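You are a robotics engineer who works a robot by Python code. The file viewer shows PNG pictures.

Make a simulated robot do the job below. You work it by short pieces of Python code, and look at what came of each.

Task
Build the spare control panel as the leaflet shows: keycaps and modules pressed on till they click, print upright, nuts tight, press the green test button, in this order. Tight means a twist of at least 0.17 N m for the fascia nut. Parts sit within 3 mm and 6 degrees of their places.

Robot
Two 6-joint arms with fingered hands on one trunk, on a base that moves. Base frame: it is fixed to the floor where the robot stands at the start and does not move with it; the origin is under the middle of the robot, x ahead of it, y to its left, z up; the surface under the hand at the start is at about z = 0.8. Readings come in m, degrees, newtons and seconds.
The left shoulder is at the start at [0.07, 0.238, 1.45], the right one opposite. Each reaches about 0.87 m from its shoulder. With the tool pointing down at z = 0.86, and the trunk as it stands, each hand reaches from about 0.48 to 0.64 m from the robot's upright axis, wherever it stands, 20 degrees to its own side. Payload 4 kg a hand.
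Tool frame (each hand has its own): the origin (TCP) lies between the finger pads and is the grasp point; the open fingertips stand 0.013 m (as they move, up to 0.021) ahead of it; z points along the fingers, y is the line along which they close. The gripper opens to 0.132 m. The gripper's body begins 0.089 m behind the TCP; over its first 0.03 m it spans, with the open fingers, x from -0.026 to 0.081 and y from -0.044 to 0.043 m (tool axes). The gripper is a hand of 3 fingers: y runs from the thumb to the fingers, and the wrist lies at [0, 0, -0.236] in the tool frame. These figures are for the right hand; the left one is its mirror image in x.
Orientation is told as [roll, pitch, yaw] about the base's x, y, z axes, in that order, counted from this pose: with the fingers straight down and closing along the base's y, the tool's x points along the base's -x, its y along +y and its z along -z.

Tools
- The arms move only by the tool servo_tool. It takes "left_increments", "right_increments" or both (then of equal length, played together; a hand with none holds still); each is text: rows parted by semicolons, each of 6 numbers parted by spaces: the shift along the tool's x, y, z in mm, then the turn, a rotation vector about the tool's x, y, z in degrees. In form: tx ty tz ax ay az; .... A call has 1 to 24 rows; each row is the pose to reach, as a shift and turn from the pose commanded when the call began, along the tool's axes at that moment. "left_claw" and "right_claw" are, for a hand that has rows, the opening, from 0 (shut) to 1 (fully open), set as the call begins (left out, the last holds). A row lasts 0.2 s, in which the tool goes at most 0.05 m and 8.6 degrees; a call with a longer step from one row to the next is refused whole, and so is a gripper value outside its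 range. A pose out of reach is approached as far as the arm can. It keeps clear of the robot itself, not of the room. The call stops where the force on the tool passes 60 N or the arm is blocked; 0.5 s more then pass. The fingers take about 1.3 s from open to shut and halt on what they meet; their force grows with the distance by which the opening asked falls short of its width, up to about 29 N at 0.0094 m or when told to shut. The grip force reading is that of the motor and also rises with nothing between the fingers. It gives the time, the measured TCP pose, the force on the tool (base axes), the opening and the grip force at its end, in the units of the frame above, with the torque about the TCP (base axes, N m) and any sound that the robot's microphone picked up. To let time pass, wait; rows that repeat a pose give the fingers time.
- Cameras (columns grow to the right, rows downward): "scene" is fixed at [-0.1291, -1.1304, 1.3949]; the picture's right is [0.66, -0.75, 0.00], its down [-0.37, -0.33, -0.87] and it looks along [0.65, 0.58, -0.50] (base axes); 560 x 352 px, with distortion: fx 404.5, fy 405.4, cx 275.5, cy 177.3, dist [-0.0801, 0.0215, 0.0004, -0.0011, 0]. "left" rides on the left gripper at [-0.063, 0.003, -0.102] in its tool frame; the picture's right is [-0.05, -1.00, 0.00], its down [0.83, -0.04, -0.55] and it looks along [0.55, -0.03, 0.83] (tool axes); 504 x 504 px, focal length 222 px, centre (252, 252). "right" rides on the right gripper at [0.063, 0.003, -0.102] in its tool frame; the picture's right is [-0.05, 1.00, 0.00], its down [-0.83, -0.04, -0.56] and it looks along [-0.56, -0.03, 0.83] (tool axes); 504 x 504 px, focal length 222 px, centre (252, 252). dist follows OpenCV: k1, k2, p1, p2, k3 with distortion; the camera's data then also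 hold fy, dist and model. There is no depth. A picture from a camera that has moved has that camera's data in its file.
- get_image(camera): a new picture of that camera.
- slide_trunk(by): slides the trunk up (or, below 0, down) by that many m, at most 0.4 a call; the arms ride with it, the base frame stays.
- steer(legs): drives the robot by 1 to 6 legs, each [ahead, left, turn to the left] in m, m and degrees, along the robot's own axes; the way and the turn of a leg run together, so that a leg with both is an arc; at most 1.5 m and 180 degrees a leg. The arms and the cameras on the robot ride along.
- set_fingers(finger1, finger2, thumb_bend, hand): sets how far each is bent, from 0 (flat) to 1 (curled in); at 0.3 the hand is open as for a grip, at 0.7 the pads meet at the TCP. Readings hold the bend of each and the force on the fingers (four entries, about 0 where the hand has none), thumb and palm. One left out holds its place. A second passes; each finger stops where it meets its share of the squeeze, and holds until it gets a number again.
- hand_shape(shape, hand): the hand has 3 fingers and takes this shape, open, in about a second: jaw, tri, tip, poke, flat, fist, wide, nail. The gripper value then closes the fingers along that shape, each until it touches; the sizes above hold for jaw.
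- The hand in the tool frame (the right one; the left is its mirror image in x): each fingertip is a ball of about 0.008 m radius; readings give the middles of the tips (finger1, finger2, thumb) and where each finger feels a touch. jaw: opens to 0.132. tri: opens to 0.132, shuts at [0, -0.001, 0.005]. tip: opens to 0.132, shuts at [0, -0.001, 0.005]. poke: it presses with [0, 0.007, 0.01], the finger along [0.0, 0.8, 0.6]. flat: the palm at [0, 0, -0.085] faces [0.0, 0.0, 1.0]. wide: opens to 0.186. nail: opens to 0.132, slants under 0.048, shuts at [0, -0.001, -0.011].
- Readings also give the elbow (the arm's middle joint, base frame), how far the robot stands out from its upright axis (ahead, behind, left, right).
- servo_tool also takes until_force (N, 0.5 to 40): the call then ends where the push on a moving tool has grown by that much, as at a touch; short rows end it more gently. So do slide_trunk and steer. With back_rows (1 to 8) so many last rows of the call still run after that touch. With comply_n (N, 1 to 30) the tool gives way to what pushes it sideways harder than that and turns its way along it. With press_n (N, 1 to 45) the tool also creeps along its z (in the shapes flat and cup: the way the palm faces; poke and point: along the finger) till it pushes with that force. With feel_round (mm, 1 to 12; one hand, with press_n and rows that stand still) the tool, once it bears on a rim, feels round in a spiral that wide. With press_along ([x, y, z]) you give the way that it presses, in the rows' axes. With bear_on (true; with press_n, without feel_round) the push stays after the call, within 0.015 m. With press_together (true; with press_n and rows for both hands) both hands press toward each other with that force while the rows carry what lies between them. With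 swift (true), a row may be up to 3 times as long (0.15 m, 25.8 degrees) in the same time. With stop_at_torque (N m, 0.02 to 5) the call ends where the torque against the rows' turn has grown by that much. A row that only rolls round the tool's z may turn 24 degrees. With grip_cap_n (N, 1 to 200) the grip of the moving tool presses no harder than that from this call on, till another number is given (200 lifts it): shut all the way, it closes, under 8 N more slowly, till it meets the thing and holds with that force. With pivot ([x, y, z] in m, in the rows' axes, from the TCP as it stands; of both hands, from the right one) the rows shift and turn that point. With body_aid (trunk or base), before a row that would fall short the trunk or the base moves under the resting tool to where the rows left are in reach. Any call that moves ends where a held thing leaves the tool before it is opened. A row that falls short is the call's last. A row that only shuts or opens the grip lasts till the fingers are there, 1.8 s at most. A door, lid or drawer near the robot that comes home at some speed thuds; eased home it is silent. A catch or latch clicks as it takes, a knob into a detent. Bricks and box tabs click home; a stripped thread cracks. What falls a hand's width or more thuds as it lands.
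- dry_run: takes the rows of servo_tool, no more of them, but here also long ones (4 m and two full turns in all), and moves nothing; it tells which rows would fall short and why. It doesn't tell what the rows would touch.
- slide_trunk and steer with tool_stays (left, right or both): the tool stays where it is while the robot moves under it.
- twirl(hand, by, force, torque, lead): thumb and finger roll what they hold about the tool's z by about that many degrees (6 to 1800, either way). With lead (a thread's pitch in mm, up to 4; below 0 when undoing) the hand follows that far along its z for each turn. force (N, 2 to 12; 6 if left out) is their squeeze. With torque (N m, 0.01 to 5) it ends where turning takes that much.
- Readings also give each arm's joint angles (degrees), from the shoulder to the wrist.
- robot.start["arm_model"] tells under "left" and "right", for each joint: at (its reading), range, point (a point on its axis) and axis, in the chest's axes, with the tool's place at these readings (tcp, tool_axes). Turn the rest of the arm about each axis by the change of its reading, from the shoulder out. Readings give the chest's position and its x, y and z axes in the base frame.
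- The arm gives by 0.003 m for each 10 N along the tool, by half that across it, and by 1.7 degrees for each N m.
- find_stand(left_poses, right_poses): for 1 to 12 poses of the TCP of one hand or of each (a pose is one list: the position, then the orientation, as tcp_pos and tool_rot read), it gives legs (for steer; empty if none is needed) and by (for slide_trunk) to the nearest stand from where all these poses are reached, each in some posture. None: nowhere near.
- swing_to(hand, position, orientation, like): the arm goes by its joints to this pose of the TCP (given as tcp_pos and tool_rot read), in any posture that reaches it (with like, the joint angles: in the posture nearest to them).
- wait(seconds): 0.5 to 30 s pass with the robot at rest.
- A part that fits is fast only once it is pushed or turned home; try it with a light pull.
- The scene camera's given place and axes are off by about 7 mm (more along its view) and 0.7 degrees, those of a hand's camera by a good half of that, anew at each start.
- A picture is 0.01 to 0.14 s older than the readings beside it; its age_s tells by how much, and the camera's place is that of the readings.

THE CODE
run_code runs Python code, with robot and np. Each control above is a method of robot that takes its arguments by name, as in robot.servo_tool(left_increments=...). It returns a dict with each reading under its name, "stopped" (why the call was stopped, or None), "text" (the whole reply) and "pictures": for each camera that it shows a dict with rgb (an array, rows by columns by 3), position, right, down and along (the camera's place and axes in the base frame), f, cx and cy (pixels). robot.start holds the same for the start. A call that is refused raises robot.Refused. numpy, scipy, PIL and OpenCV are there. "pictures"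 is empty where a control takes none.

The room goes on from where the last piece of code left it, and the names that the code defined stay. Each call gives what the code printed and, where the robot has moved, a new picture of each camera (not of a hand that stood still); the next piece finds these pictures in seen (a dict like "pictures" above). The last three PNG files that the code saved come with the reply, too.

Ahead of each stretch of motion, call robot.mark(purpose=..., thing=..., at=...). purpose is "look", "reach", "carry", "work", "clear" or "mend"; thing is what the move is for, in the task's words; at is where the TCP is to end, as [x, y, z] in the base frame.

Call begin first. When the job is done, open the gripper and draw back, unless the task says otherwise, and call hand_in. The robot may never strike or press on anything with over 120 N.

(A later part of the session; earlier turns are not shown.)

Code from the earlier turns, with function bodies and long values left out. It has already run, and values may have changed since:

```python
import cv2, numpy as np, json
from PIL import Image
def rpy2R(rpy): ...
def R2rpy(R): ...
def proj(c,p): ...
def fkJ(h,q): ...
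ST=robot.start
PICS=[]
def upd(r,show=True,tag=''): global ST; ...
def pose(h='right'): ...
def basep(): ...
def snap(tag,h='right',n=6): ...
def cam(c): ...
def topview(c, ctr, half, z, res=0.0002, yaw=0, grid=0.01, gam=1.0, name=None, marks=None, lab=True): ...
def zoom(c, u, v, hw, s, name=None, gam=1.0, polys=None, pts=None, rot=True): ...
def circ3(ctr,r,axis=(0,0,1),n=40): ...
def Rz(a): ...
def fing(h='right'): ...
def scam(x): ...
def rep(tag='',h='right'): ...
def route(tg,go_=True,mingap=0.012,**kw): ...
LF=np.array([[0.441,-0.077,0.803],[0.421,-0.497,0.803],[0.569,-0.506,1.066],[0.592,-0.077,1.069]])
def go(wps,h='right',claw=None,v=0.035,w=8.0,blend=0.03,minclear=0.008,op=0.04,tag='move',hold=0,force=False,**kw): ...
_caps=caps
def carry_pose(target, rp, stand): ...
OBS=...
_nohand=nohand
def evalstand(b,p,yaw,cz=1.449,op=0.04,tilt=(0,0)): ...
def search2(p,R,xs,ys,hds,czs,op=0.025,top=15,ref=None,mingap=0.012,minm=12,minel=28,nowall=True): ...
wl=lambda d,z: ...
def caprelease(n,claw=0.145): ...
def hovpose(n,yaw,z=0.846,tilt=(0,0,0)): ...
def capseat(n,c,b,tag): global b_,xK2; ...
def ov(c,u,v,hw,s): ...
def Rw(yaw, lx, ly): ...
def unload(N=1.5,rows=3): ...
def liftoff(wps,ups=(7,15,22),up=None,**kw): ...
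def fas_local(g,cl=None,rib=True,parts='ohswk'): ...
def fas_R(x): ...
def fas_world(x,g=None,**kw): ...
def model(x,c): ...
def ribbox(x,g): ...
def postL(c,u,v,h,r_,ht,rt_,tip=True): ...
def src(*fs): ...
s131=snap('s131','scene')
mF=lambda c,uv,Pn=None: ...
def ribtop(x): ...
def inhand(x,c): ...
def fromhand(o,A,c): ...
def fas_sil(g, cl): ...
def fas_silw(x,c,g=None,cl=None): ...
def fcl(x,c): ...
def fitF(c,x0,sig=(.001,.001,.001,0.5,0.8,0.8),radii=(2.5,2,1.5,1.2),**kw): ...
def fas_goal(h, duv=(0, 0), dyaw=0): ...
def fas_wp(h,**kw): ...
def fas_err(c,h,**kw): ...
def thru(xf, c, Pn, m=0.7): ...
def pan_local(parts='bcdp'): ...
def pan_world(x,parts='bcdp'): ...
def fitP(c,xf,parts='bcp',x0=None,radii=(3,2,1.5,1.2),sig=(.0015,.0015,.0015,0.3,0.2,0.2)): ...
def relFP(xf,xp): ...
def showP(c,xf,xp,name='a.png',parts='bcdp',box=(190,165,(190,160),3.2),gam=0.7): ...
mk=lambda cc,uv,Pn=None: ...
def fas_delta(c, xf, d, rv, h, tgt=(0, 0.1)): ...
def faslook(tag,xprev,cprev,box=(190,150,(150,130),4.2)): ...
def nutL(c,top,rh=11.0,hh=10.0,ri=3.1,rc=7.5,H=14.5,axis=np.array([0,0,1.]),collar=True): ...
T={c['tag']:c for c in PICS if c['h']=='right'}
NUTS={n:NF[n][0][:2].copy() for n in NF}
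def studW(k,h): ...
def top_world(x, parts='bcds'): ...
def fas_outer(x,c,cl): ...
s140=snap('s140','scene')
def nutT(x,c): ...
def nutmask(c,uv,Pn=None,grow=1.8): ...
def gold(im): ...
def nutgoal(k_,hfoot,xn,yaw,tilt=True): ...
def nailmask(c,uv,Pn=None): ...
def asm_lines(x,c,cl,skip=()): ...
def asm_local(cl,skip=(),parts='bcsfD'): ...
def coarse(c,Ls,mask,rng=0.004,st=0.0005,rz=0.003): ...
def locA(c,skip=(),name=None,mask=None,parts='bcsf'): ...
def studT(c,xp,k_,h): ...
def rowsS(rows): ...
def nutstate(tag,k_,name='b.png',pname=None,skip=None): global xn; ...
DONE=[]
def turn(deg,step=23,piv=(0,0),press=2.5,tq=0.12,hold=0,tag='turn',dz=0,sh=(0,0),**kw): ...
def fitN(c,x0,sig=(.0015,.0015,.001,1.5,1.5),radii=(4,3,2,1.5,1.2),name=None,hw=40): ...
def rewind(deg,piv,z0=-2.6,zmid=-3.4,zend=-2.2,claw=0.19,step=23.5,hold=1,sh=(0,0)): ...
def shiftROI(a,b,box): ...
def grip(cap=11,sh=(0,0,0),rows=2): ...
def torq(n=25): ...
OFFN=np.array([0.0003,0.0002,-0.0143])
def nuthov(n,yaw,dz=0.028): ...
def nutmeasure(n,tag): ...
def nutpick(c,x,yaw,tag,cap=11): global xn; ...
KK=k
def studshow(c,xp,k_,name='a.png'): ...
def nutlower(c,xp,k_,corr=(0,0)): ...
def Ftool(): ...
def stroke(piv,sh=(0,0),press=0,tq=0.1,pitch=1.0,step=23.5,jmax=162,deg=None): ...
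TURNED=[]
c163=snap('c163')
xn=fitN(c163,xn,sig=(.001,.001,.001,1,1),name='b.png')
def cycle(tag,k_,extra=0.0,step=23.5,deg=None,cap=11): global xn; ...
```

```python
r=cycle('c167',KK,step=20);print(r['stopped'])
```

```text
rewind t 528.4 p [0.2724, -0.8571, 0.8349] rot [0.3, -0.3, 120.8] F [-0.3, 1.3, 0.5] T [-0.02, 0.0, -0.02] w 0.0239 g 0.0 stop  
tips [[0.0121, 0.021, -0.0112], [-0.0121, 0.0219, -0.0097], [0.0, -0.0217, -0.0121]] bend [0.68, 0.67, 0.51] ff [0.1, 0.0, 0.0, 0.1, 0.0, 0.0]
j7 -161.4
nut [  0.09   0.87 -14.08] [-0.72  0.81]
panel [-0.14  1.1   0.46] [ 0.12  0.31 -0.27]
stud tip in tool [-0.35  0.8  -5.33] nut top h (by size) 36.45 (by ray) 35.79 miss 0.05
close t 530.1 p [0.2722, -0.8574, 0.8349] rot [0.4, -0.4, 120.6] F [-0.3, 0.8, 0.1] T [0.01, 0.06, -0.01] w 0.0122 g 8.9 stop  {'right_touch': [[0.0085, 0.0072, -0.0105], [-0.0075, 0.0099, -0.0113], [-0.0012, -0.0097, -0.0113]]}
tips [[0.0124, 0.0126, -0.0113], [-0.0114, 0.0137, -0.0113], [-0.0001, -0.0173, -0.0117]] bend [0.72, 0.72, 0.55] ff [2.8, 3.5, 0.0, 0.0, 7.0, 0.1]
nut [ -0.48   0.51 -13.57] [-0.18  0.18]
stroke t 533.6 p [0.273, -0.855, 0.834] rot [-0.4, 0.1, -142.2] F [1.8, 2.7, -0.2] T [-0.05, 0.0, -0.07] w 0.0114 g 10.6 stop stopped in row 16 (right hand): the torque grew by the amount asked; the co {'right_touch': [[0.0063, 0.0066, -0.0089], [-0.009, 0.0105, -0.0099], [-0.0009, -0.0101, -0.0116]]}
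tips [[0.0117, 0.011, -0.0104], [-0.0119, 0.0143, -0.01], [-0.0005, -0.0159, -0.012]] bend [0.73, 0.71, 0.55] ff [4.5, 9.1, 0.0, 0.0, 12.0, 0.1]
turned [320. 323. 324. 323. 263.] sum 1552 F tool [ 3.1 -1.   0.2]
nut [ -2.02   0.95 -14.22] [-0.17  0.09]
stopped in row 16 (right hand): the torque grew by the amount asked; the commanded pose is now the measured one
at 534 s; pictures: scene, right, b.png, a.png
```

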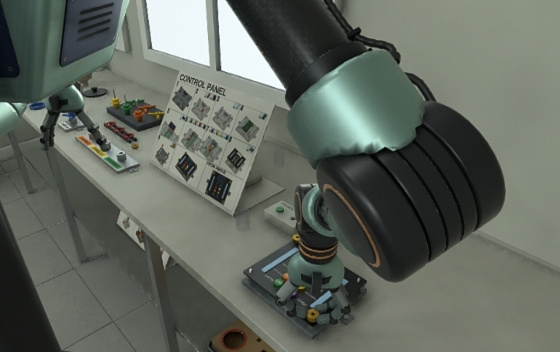

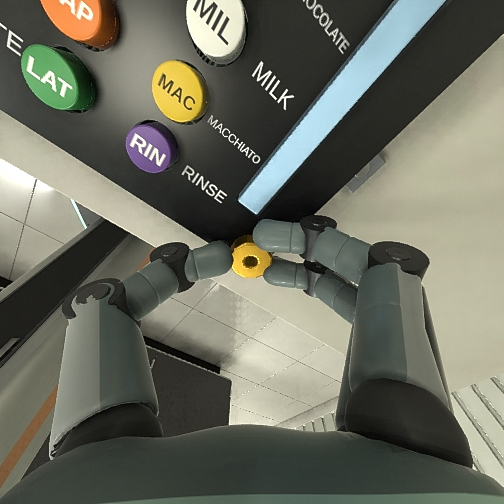

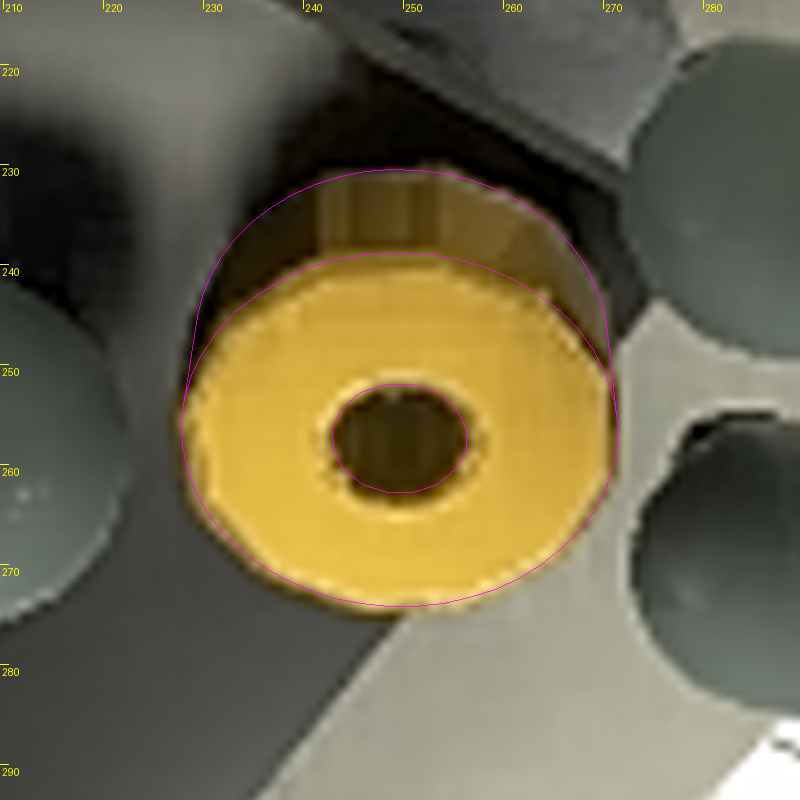

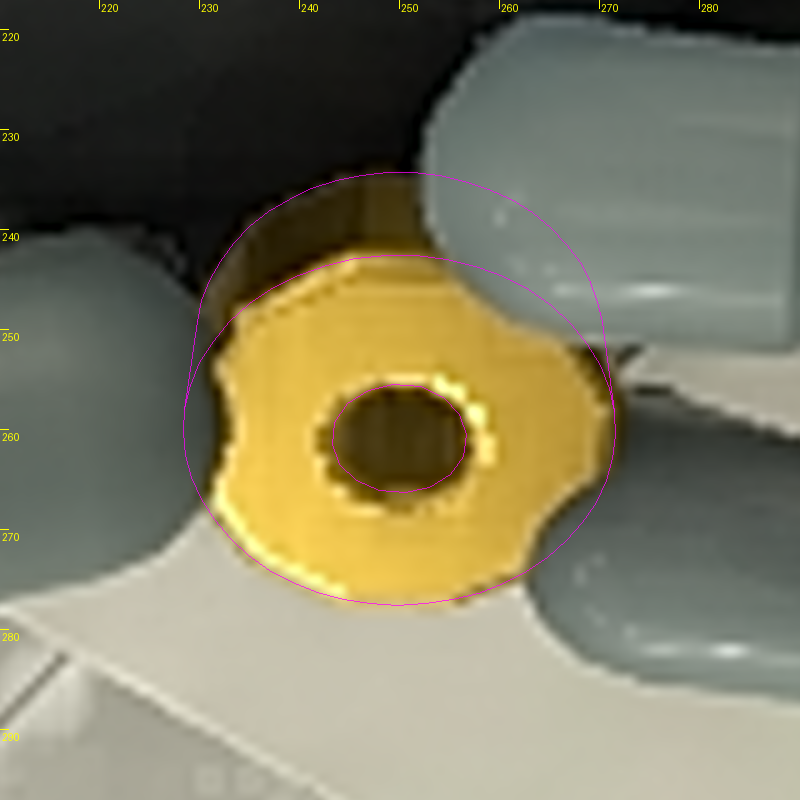

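```python
r=grip(26,(0.5,-0.1,0.3),rows=2);T0=ST['right_wrist_torque'][2]
r=turn(36,1.5,(-1.2,0.6),press=0,tq=round(max(0.05,0.19-T0),3));print(r['stopped'])
c168=snap('c168');xn=fitN(c168,xn,sig=(.001,.001,.001,0.5,0.5),name='b.png')
```

```text
close t 534.2 p [0.2725, -0.8543, 0.8327] rot [-0.3, -0.1, -142.4] F [0.3, 3.5, 0.1] T [-0.11, 0.03, -0.09] w 0.0102 g 25.8 stop  {'right_touch': [[0.0074, 0.0061, -0.0107], [-0.0094, 0.0101, -0.0106], [-0.0022, -0.01, -0.0118]]}
tips [[0.0119, 0.0087, -0.0122], [-0.0118, 0.0153, -0.0111], [0.0004, -0.0152, -0.0119]] bend [0.74, 0.72, 0.56] ff [8.4, 16.9, 0.0, 0.1, 24.2, 0.0]
turn t 540.5 p [0.2756, -0.8554, 0.8332] rot [-0.4, -0.1, -177.6] F [4.0, 3.9, -0.6] T [-0.04, 0.09, 0.23] w 0.0083 g 25.8 stop  {'right_touch': [[0.0068, 0.0043, -0.0122], [-0.009, 0.0121, -0.0096], [0.0001, -0.0092, -0.0119]]}
tips [[0.0123, 0.0048, -0.0123], [-0.0122, 0.0156, -0.0103], [0.0004, -0.0152, -0.0119]] bend [0.76, 0.71, 0.56] ff [15.8, 19.8, 0.1, 0.0, 22.7, 0.1]
j7 136.9
None
nut [ -3.49   1.34 -14.5 ] [-0.32  0.28]
at 540 s; pictures: scene, right, b.png
```

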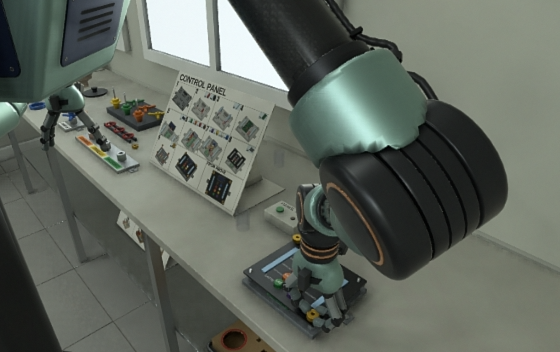

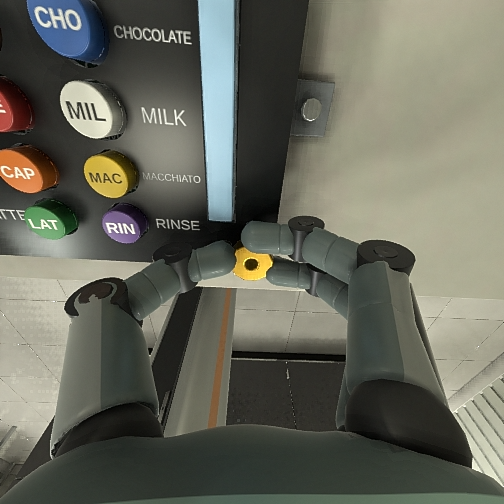

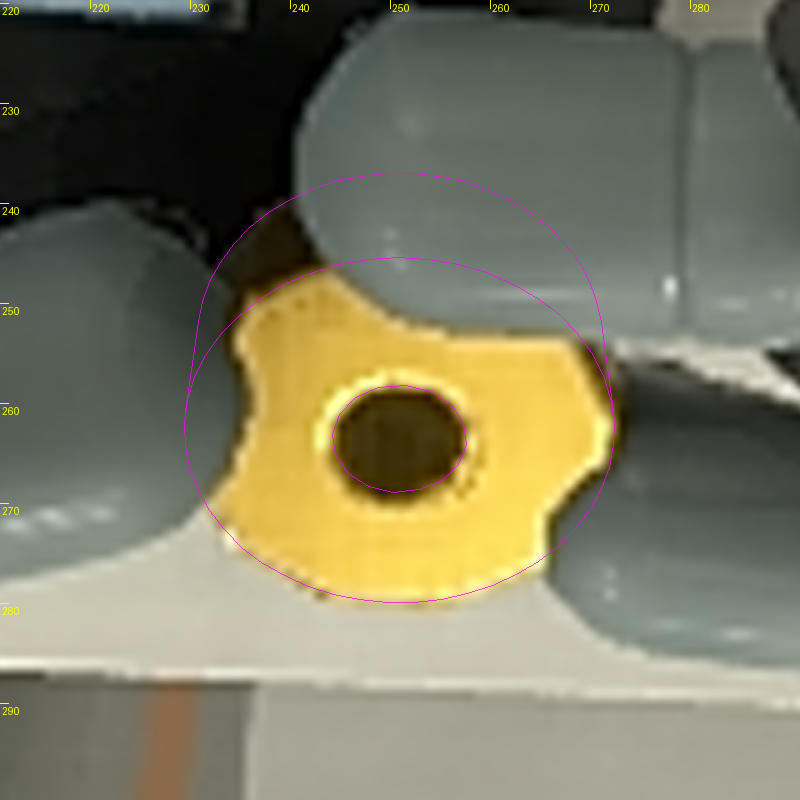

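```python
v=[]
for i in range(2): q=robot.wait(seconds=0.5);upd(q,False);v.append(q['right_wrist_torque'][2])
print(v,q['right_mean force'],q.get('heard'));fing()
c169,xp=nutstate('c169',KK,pname='a.png')
```

```text
[0.22, 0.23] [3.85, 3.45, -0.14] None
tips [[0.0123, 0.0048, -0.0123], [-0.0122, 0.0156, -0.0103], [0.0004, -0.0152, -0.0119]] bend [0.76, 0.71, 0.56] ff [16.4, 20.1, 0.0, 0.1, 22.5, 0.1]
nut [ -3.5    1.36 -14.53] [-0.95  0.57]
panel [-0.23  0.85 -1.02] [ 0.28 -0.01  0.33]
stud tip in tool [-3.69  1.95 -6.75] nut top h (by size) 35.49 (by ray) 35.32 miss 0.55
at 541 s; pictures: scene, b.png, a.png
```

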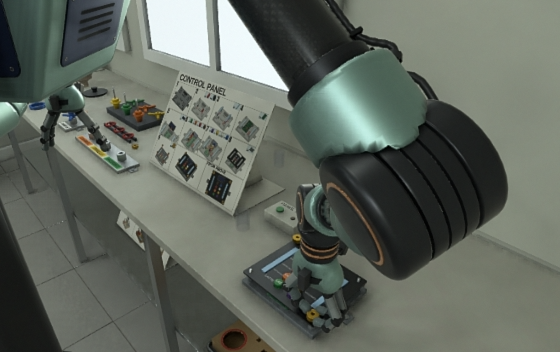

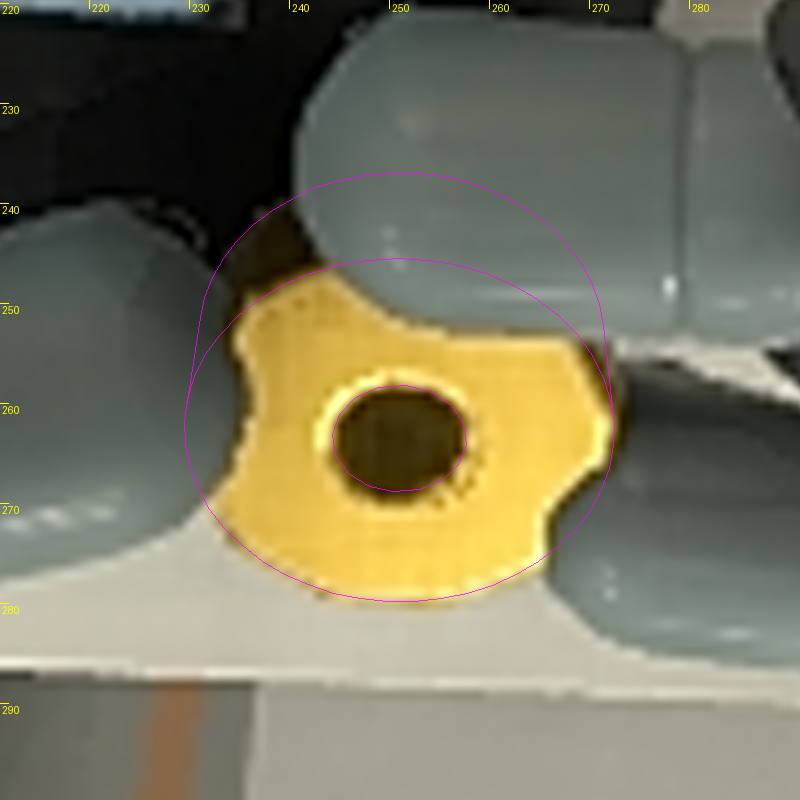

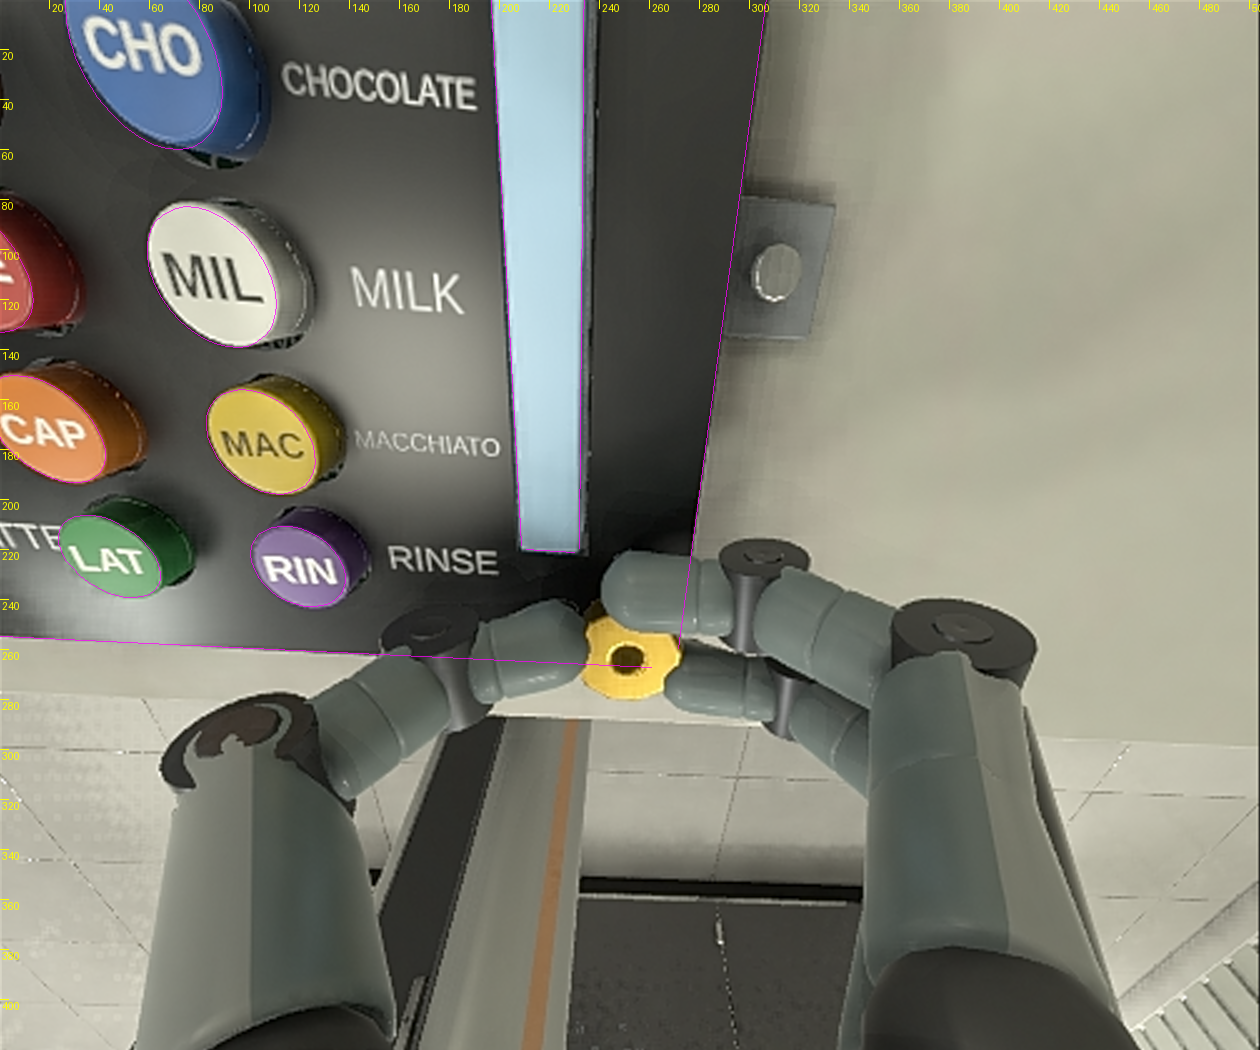

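```python
DONE.append(KK)
ims=[np.array(topview(T[t_],[0.5,0.02],(0.14,0.15),0.8133,res=0.0005,grid=0.02,gam=0.8,marks=[np.r_[NUTS['C'],0],np.r_[NUTS['D'],0]])) for t_ in ('near_bar2b','near_bar2','c83','standB')]
Image.fromarray(np.vstack([np.hstack(ims[:2]),np.hstack(ims[2:])])).save('a.png')
Image.fromarray(np.vstack([np.hstack([T[t_]['rgb'] for t_ in ts]) for ts in (('near_bar2b','near_bar2'),('c83','c82'))])).save('b.png')
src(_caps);print([(t_,T[t_]['p'].round(3),np.round(R2rpy(T[t_]['R'])),T[t_]['base']) for t_ in ('near_bar2b','near_bar2','c83','c82')])
```

```text
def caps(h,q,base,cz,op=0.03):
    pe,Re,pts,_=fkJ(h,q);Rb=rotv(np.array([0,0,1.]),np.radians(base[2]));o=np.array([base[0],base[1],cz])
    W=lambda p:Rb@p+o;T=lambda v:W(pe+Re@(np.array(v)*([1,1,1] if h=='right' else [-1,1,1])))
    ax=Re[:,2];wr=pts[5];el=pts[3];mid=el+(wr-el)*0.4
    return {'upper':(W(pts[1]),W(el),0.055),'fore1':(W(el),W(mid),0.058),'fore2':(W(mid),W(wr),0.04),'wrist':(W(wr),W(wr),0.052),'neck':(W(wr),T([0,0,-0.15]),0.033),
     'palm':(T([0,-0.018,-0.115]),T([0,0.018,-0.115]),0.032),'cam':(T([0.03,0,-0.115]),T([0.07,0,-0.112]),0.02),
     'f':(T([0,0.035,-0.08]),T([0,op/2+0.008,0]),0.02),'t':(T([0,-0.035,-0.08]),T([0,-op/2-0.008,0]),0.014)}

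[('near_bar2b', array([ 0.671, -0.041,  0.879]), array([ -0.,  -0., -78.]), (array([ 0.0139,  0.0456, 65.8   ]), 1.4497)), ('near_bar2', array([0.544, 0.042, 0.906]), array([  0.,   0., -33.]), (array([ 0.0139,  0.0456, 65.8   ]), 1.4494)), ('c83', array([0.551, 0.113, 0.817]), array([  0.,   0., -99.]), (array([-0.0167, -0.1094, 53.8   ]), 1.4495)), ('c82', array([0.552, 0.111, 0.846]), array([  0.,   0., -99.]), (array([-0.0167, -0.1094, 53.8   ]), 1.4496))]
at 541 s; pictures: a.png, b.png
```

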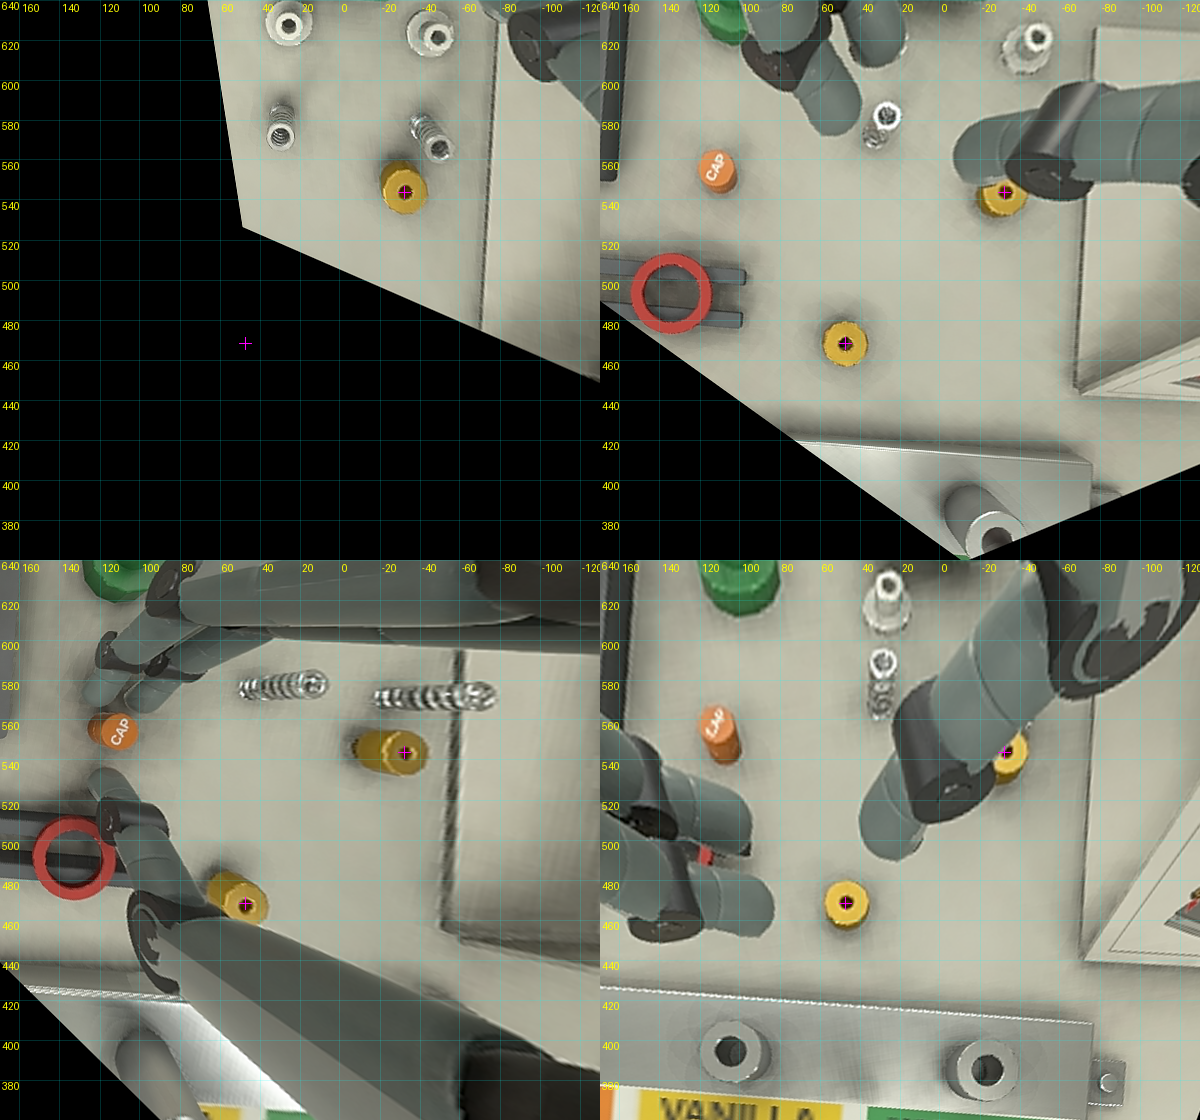

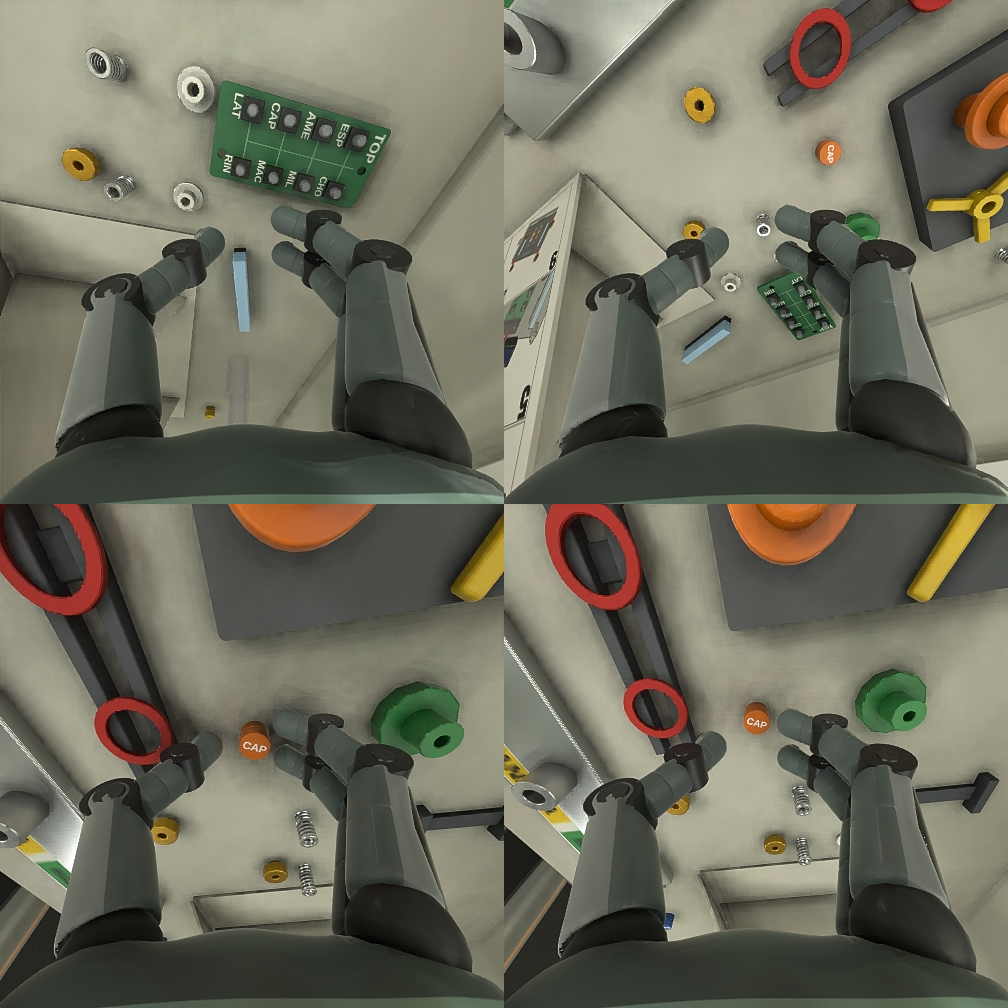

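```python
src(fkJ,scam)
s169=snap('s169','scene')
def armov(s,q,b,cz,name,hw=70,sc=7):
    pe,Re,pts,axs=fkJ('right',np.array(q));Rb=Rz(b[2]);o=np.array([b[0],b[1],cz]);Wf_=lambda p_:Rb@p_+o
    wr=Wf_(pts[5]);a6=Rb@axs[5];k_=cam(s);pl=[circ3(wr,r_,wr-k_['position']) for r_ in (0.04,0.052)]+[np.array([wr-a6*0.05,wr+a6*0.05]),np.array([wr,Wf_(pe)]),np.array([wr,Wf_(pts[3])])]
    uv=proj(k_,wr)[0];return zoom(s,uv[0],uv[1]+10,hw,sc,name=name,polys=pl,rot=False,gam=0.7)
armov(s169,ST['right_joint angles'],*basep(),'a.png',hw=75,sc=6)
armov(s131,[28.2,34.2,0.0,48.3,30.2,-82.1,17.7],np.array([-0.071,-0.6348,35.5]),1.3897,'b.png',hw=55,sc=8)
```

```text
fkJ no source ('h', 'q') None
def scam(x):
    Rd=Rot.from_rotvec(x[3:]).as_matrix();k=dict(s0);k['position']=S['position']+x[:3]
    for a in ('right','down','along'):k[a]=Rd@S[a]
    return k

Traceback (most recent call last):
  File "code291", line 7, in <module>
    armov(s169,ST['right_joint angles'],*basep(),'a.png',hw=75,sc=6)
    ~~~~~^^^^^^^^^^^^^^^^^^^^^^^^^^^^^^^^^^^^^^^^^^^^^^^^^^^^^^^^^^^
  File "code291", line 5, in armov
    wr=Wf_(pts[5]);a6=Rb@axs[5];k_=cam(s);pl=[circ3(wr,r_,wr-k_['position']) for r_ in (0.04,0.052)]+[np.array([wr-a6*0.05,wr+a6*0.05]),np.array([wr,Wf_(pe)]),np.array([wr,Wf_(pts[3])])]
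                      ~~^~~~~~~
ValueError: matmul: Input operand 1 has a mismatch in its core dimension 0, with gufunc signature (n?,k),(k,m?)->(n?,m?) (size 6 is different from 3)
at 541 s; pictures: none, as the robot has not moved
```

```python
pe,Re,pts,J_=fkJ('right',np.array(ST['right_joint angles']));print(np.round(J_,3));print(np.round(pts,3))
def armov(s,q,b,cz,name,hw=70,sc=7):
    pe,Re,pts,J_=fkJ('right',np.array(q));Rb=Rz(b[2]);o=np.array([b[0],b[1],cz]);Wf_=lambda p_:Rb@p_+o
    a6=J_[3:,-2];a6=Rb@a6/np.linalg.norm(a6)
    wr=Wf_(pts[5]);k_=cam(s);pl=[circ3(wr,r_,wr-k_['position']) for r_ in (0.04,0.052)]+[np.array([wr-a6*0.05,wr+a6*0.05]),np.array([wr,Wf_(pe)]),np.array([wr,Wf_(pts[3])])]
    uv=proj(k_,wr)[0];return zoom(s,uv[0],uv[1]+10,hw,sc,name=name,polys=pl,rot=False,gam=0.7)
armov(s169,ST['right_joint angles'],*basep(),'a.png',hw=75,sc=6)
armov(s131,[28.2,34.2,0.0,48.3,30.2,-82.1,17.7],np.array([-0.071,-0.6348,35.5]),1.3897,'b.png',hw=55,sc=8)
```

```text
[[ 0.616  0.106  0.319 -0.048  0.23  -0.   ]
 [-0.    -0.35   0.289  0.196  0.056  0.   ]
 [ 0.082  0.095  0.225  0.001  0.002 -0.   ]
 [ 0.    -0.133  0.089  0.166  0.047  0.001]
 [-0.2   -0.    -0.16   0.041 -0.194  0.001]
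 [-0.     0.149  0.08  -0.104 -0.001 -0.2  ]]
[[ 0.067 -0.168  0.001]
 [ 0.067 -0.238  0.001]
 [ 0.01  -0.295 -0.051]
 [-0.105 -0.429 -0.193]
 [-0.031 -0.426 -0.268]
 [ 0.148 -0.382 -0.379]
 [ 0.148 -0.381 -0.434]]
at 541 s; pictures: a.png, b.png
```

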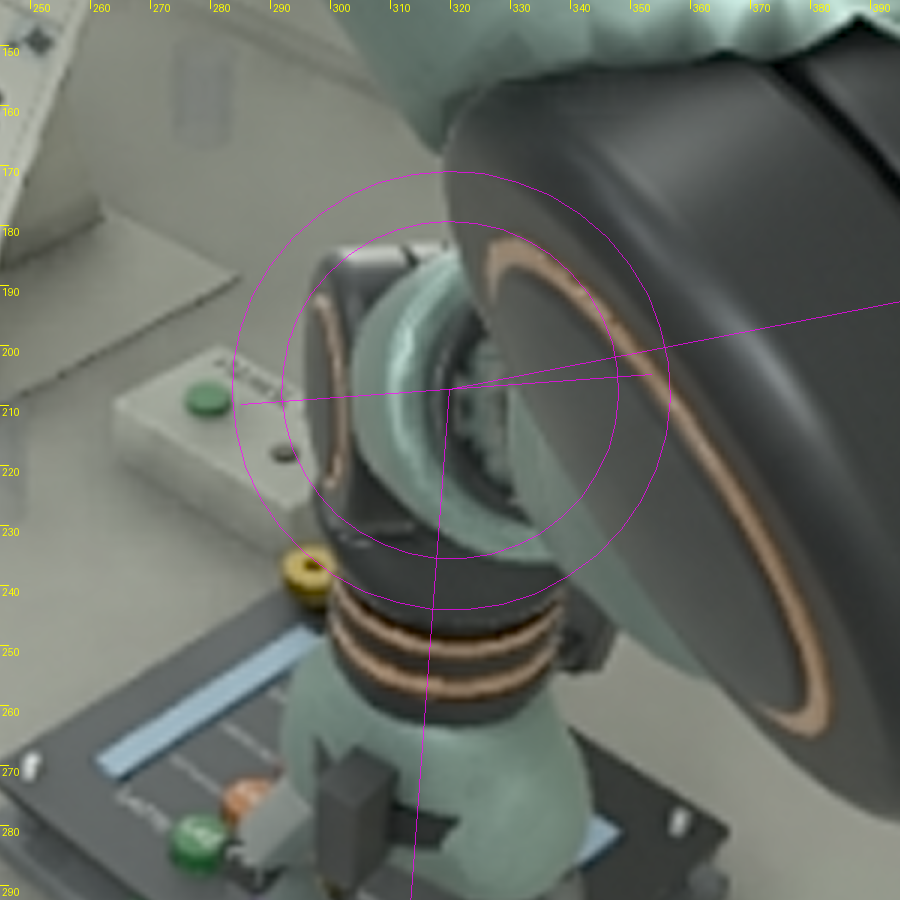

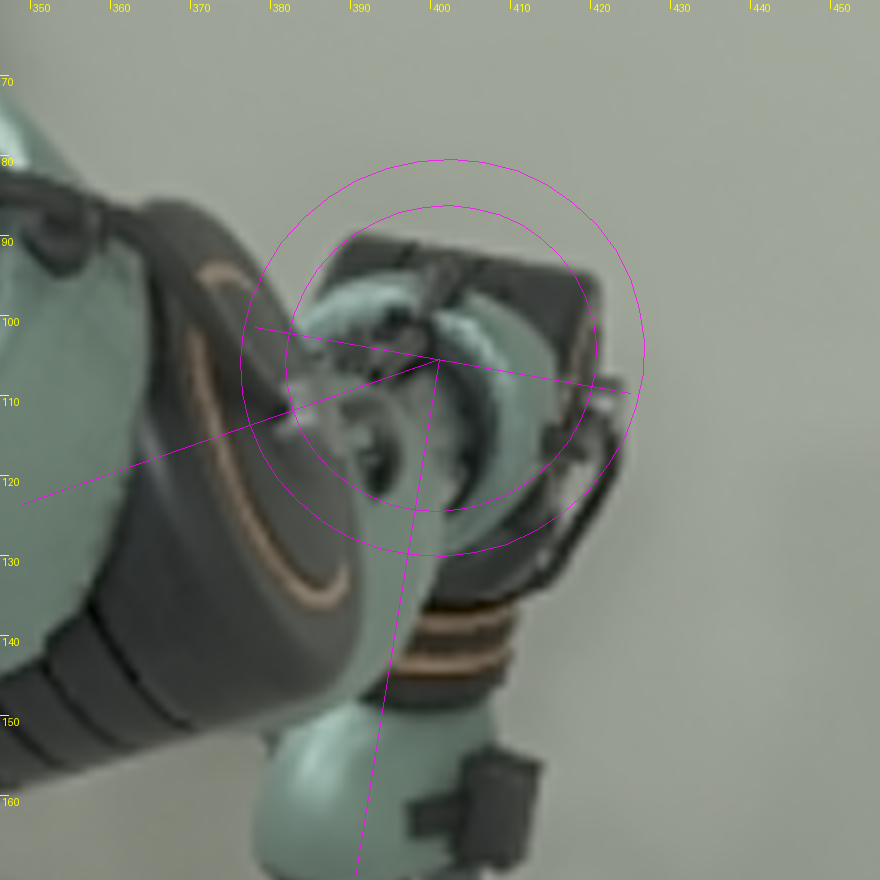

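```python
edge=np.array([LF[0],LF[3]]);L=[]
for c_ in PICS:
    if c_['h']!='right':continue
    cm=cam(c_);Pn=np.linspace(edge[0],edge[1],12);z=(Pn-cm['position'])@cm['along'];uv=proj(cm,Pn);ok=(z>0.03)&(uv>3).all(1)&(uv<500).all(1)
    if ok.sum()>=4:
        ok&=np.array(_nohand(c_,uv))
        if ok.sum()>=4 and np.linalg.norm(cm['position']-edge.mean(0))<0.45: L.append((c_['tag'],''.join('#' if o_ else '.' for o_ in ok),cm['position'].round(2).tolist()))
for l in L:print(l)
```

```text
('start', '####........', [0.34, -0.2, 1.11])
('standB', '######......', [0.38, 0.04, 1.02])
('near_bar2', '#######.....', [0.49, 0.08, 1.01])
('c85', '####........', [0.4, 0.0, 1.0])
at 541 s; pictures: none, as the robot has not moved
```

```python
ims=[]
for t_ in ('start','standB','near_bar2','c85','leaflet','c117'):
    ims.append(np.array(zoom(T[t_],252,252,252,0.9,polys=[np.linspace(LF[0],LF[3],30)[(np.linspace(LF[0],LF[3],30)-cam(T[t_])['position'])@cam(T[t_])['along']>0.03]],rot=False)))
Image.fromarray(np.vstack([np.hstack(ims[:3]),np.hstack(ims[3:])])).save('a.png')
s_=[c_ for c_ in PICS if c_['h']=='scene'][-1];zoom(s140,190,130,(70,80),6,name='b.png',polys=[LF[[0,1,2,3,0]]],rot=False)
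print(len(OBS),OBS[(OBS[:,1]>-0.15)&(OBS[:,1]<0.15)&(OBS[:,0]<0.77)&(OBS[:,2]<0.81)][:40])
```

```text
9280 [[ 0.441  -0.077   0.803 ]
 [ 0.4405 -0.0872  0.803 ]
 [ 0.44   -0.0975  0.803 ]
 [ 0.4395 -0.1077  0.803 ]
 [ 0.439  -0.118   0.803 ]
 [ 0.4386 -0.1282  0.803 ]
 [ 0.4381 -0.1385  0.803 ]
 [ 0.4376 -0.1487  0.803 ]]
at 541 s; pictures: a.png, b.png
```

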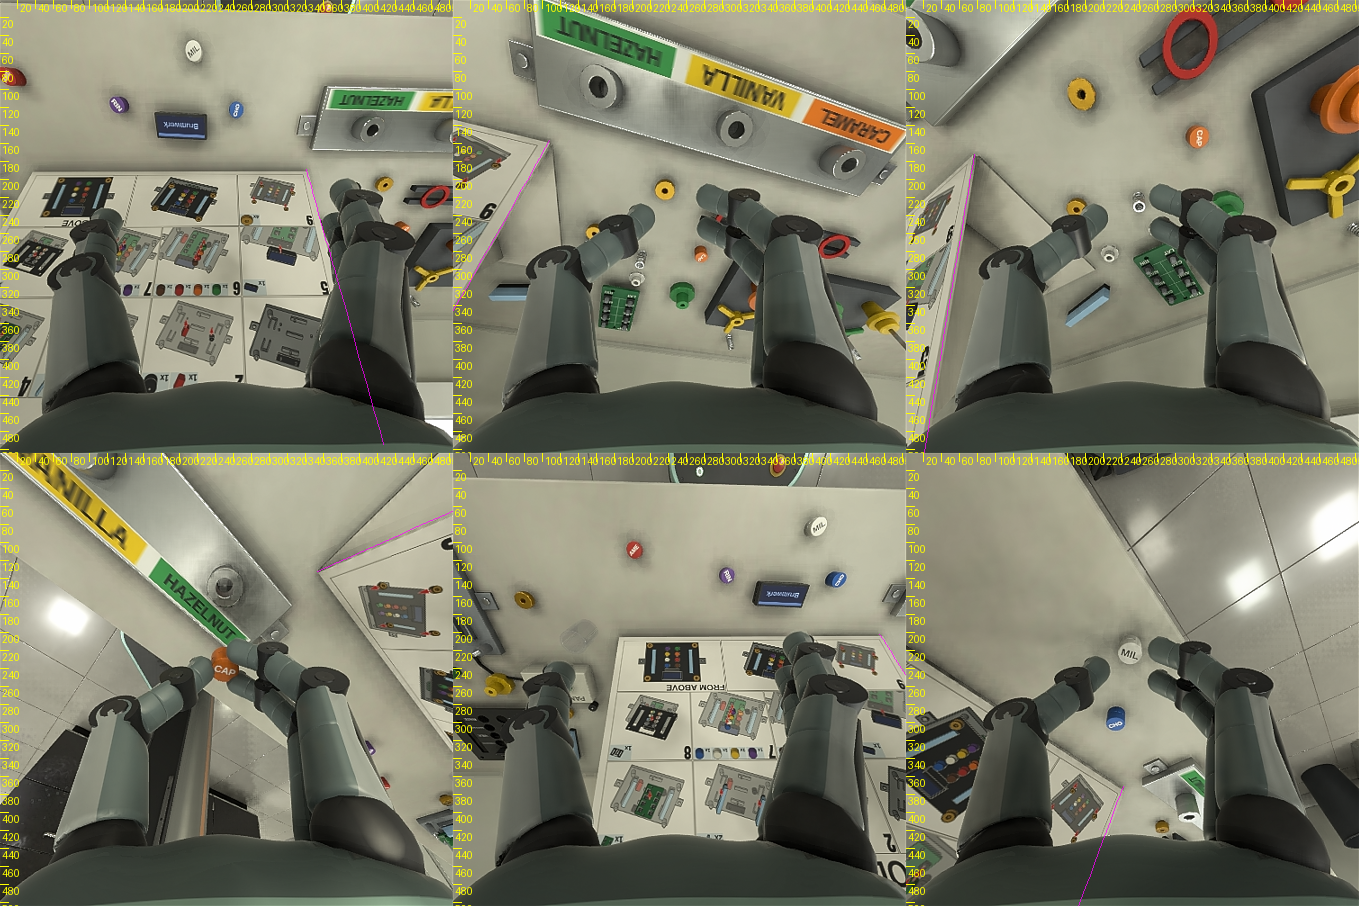

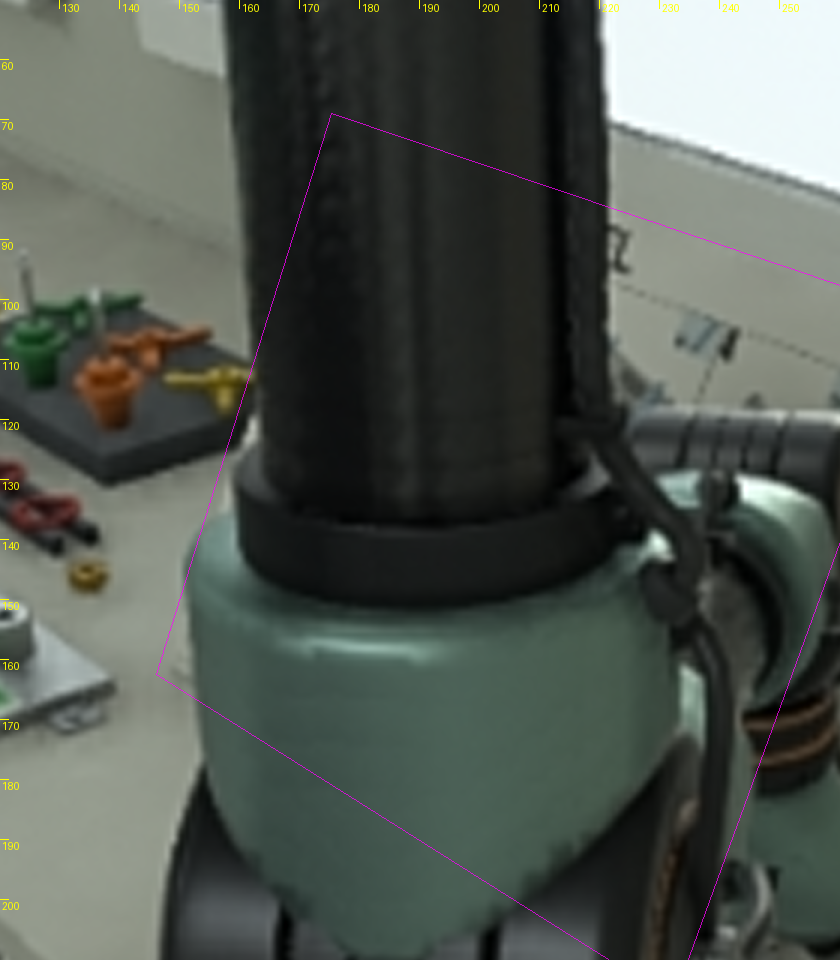

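```python
pC=np.r_[NUTS['C'],0.80]
o_=search2(pC,rpy2R([0,0,-150]),[-0.07,-0.05,-0.03,-0.01],np.arange(-0.42,-0.09,0.04).round(2),[40,45,50,55,60,65,70],[1.449],op=0.04,top=12,minm=14)
for st_ in [(-0.03,-0.3,60),(-0.04,-0.22,52),(-0.02,-0.11,54)]: print(st_,[evalstand(st_,pC+[0,0,z],-150) for z in (0,0.07)])
```

```text
(0.436, (-0.03, np.float64(-0.34), 70), 1.449, 26, (0.074, 'f'), 0.43, 0.065, [34, 9, 28, 8, -63, 121])
(0.438, (-0.01, np.float64(-0.3), 60), 1.449, 23, (0.074, 'f'), 0.32, 0.022, [33, 0, 32, 0, -65, 120])
(0.439, (-0.01, np.float64(-0.34), 70), 1.449, 31, (0.074, 'f'), 0.42, 0.045, [30, 8, 36, 7, -66, 123])
(0.453, (-0.05, np.float64(-0.3), 65), 1.449, 29, (0.074, 'f'), 0.39, 0.087, [33, 8, 31, 7, -64, 117])
(0.455, (-0.03, np.float64(-0.3), 65), 1.449, 30, (0.074, 'f'), 0.38, 0.067, [29, 7, 38, 6, -67, 119])
(0.455, (-0.03, np.float64(-0.26), 55), 1.449, 22, (0.074, 'f'), 0.28, 0.035, [32, -1, 34, -1, -66, 116])
(0.458, (-0.01, np.float64(-0.3), 65), 1.449, 28, (0.074, 'f'), 0.36, 0.047, [26, 5, 44, 5, -69, 121])
(0.458, (-0.01, np.float64(-0.26), 55), 1.449, 21, (0.074, 'f'), 0.27, 0.015, [28, -2, 40, -2, -68, 117])
(0.473, (-0.07, np.float64(-0.3), 70), 1.449, 33, (0.074, 'f'), 0.44, 0.118, [29, 15, 35, 14, -66, 117])
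(0.473, (-0.07, np.float64(-0.26), 60), 1.449, 29, (0.074, 'f'), 0.36, 0.098, [33, 7, 31, 7, -64, 113])
(0.473, (-0.05, np.float64(-0.3), 70), 1.449, 36, (0.074, 'f'), 0.43, 0.098, [25, 13, 42, 13, -68, 120])
(0.473, (-0.05, np.float64(-0.26), 60), 1.449, 29, (0.074, 'f'), 0.34, 0.078, [28, 6, 39, 5, -68, 115])
(-0.03, -0.3, 60) [(np.float64(0.0), 20, (np.float64(0.074), 'f'), np.float64(0.042), [38, 2, 22, 2, -61, 118]), (np.float64(0.0), 25, (np.float64(0.078), 'f'), np.float64(0.042), [27, 2, 55, 2, -82, 119])]
(-0.04, -0.22, 52) [(np.float64(0.0), 23, (np.float64(0.074), 'f'), np.float64(0.056), [27, 0, 42, 0, -69, 112]), (np.float64(0.0), 23, (np.float64(0.078), 'f'), np.float64(0.056), [21, 0, 64, 0, -85, 112])]
(-0.02, -0.11, 54) [(np.float64(0.0), 32, (np.float64(0.074), 'f'), np.float64(0.047), [3, 9, 74, 9, -77, 112]), (np.float64(0.0), 25, (np.float64(0.078), 'f'), np.float64(0.047), [0, 11, 90, 11, -90, 114])]
at 541 s; pictures: none, as the robot has not moved
```

```python
standC=(-0.04,-0.23,54)
cp=carry_pose([0.345,-0.10,0.885],[0,0,-150],standC);print(cp)
robot.mark(purpose='clear',thing='fascia nut',at=[float(z) for z in cp[:3]])
r=liftoff([[0.285,-0.83,0.88,0,0,-176],cp],ups=(0.3,3,10,18,26),claw=0.25,v=0.04,blend=0.02,op=0.04);fing();print(r.get('heard'))
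c170=snap('c170');s170=snap('s170','scene')
route([standC],go_=False)
```

```text
[np.float64(0.33545421258704866), np.float64(-0.6336802175391546), 0.885, 0, 0, np.float64(-168.5)]
rows 12 ik err 0.0 [] joint margin 15 clear (0.072, 't', 11) q end [-15.  -1. 108.  -1. -93. 114.]
lift t 546.8 p [0.3341, -0.6368, 0.8826] rot [0.1, -0.1, -168.6] F [-0.3, 0.2, -0.2] T [-0.02, -0.01, -0.04] w 0.0341 g 0.1 stop  
tips [[0.013, 0.0246, -0.011], [-0.0115, 0.0256, -0.0113], [-0.0005, -0.0262, -0.0109]] bend [0.64, 0.65, 0.49] ff [0.0, 0.1, 0.1, 0.0, 0.0, 0.1]
None
legs [[0.3086, 0.2667, 18.5]] gap 0.02 (np.float64(0.027), 'f') (np.float64(0.252), 't') hand ends [ 0.345  -0.1032]
at 547 s; pictures: scene, right
```

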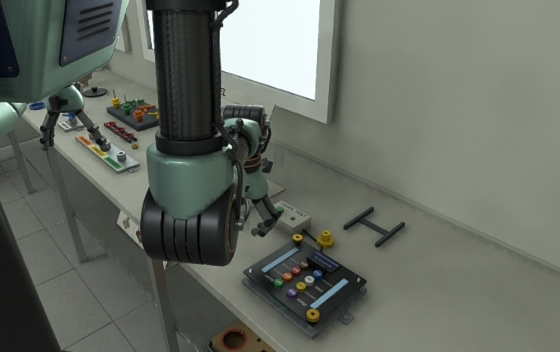

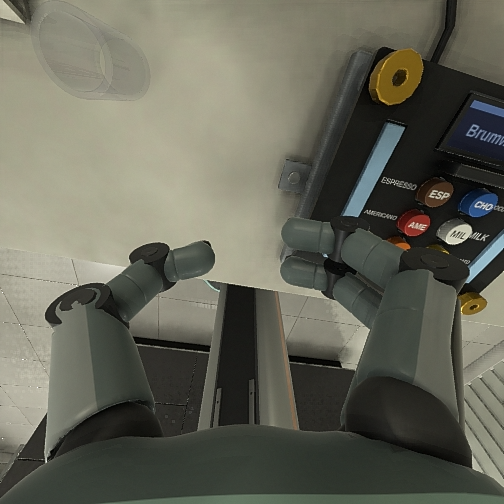

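```python
W=nuthov('C',-150)
robot.mark(purpose='reach',thing='fascia nut',at=[float(W[0]),float(W[1]),0.80])
route([standC])
r=go([[W[0]-0.008,W[1]-0.008,0.872,0,0,-150],W],v=0.035,blend=0.02,hold=1,op=0.05,tag='hover');fing()
c171,xC=nutmeasure('C','c171')
```

```text
legs [[0.3086, 0.2667, 18.5]] gap 0.02 (np.float64(0.027), 'f') (np.float64(0.252), 't') hand ends [ 0.345  -0.1032]
drive t 550.0 p [0.3525, -0.1024, 0.8841] rot [0.1, -0.1, -150.3] F [-0.5, 0.1, 0.2] T [-0.06, 0.01, 0.01] w 0.0341 g 0.1 stop  
base [-0.0331, -0.226, 53.8] [-0.0307, -0.2259, 1.4504] [-16.0, -0.3, 0.0, 109.1, -0.3, -93.1, 114.1]
rows 8 ik err 0.0 [] joint margin 22 clear (0.033, 'f', 3) q end [ 22.   1.  54.   1. -77. 113.]
hover t 552.6 p [0.4684, 0.0457, 0.8258] rot [0.1, -0.1, -150.3] F [-0.9, 0.6, 0.5] T [-0.03, -0.02, 0.03] w 0.0341 g 0.1 stop  
tips [[0.013, 0.0246, -0.011], [-0.0115, 0.0256, -0.0113], [-0.0005, -0.0262, -0.0109]] bend [0.64, 0.65, 0.49] ff [0.0, 0.0, 0.1, 0.0, 0.0, 0.1]
fit [0.4691 0.0466 0.8127] sd [0.0002 0.0001 0.0003] n 91 med 0.2 inl 0.97
at 553 s; pictures: scene, right, left, a.png
```

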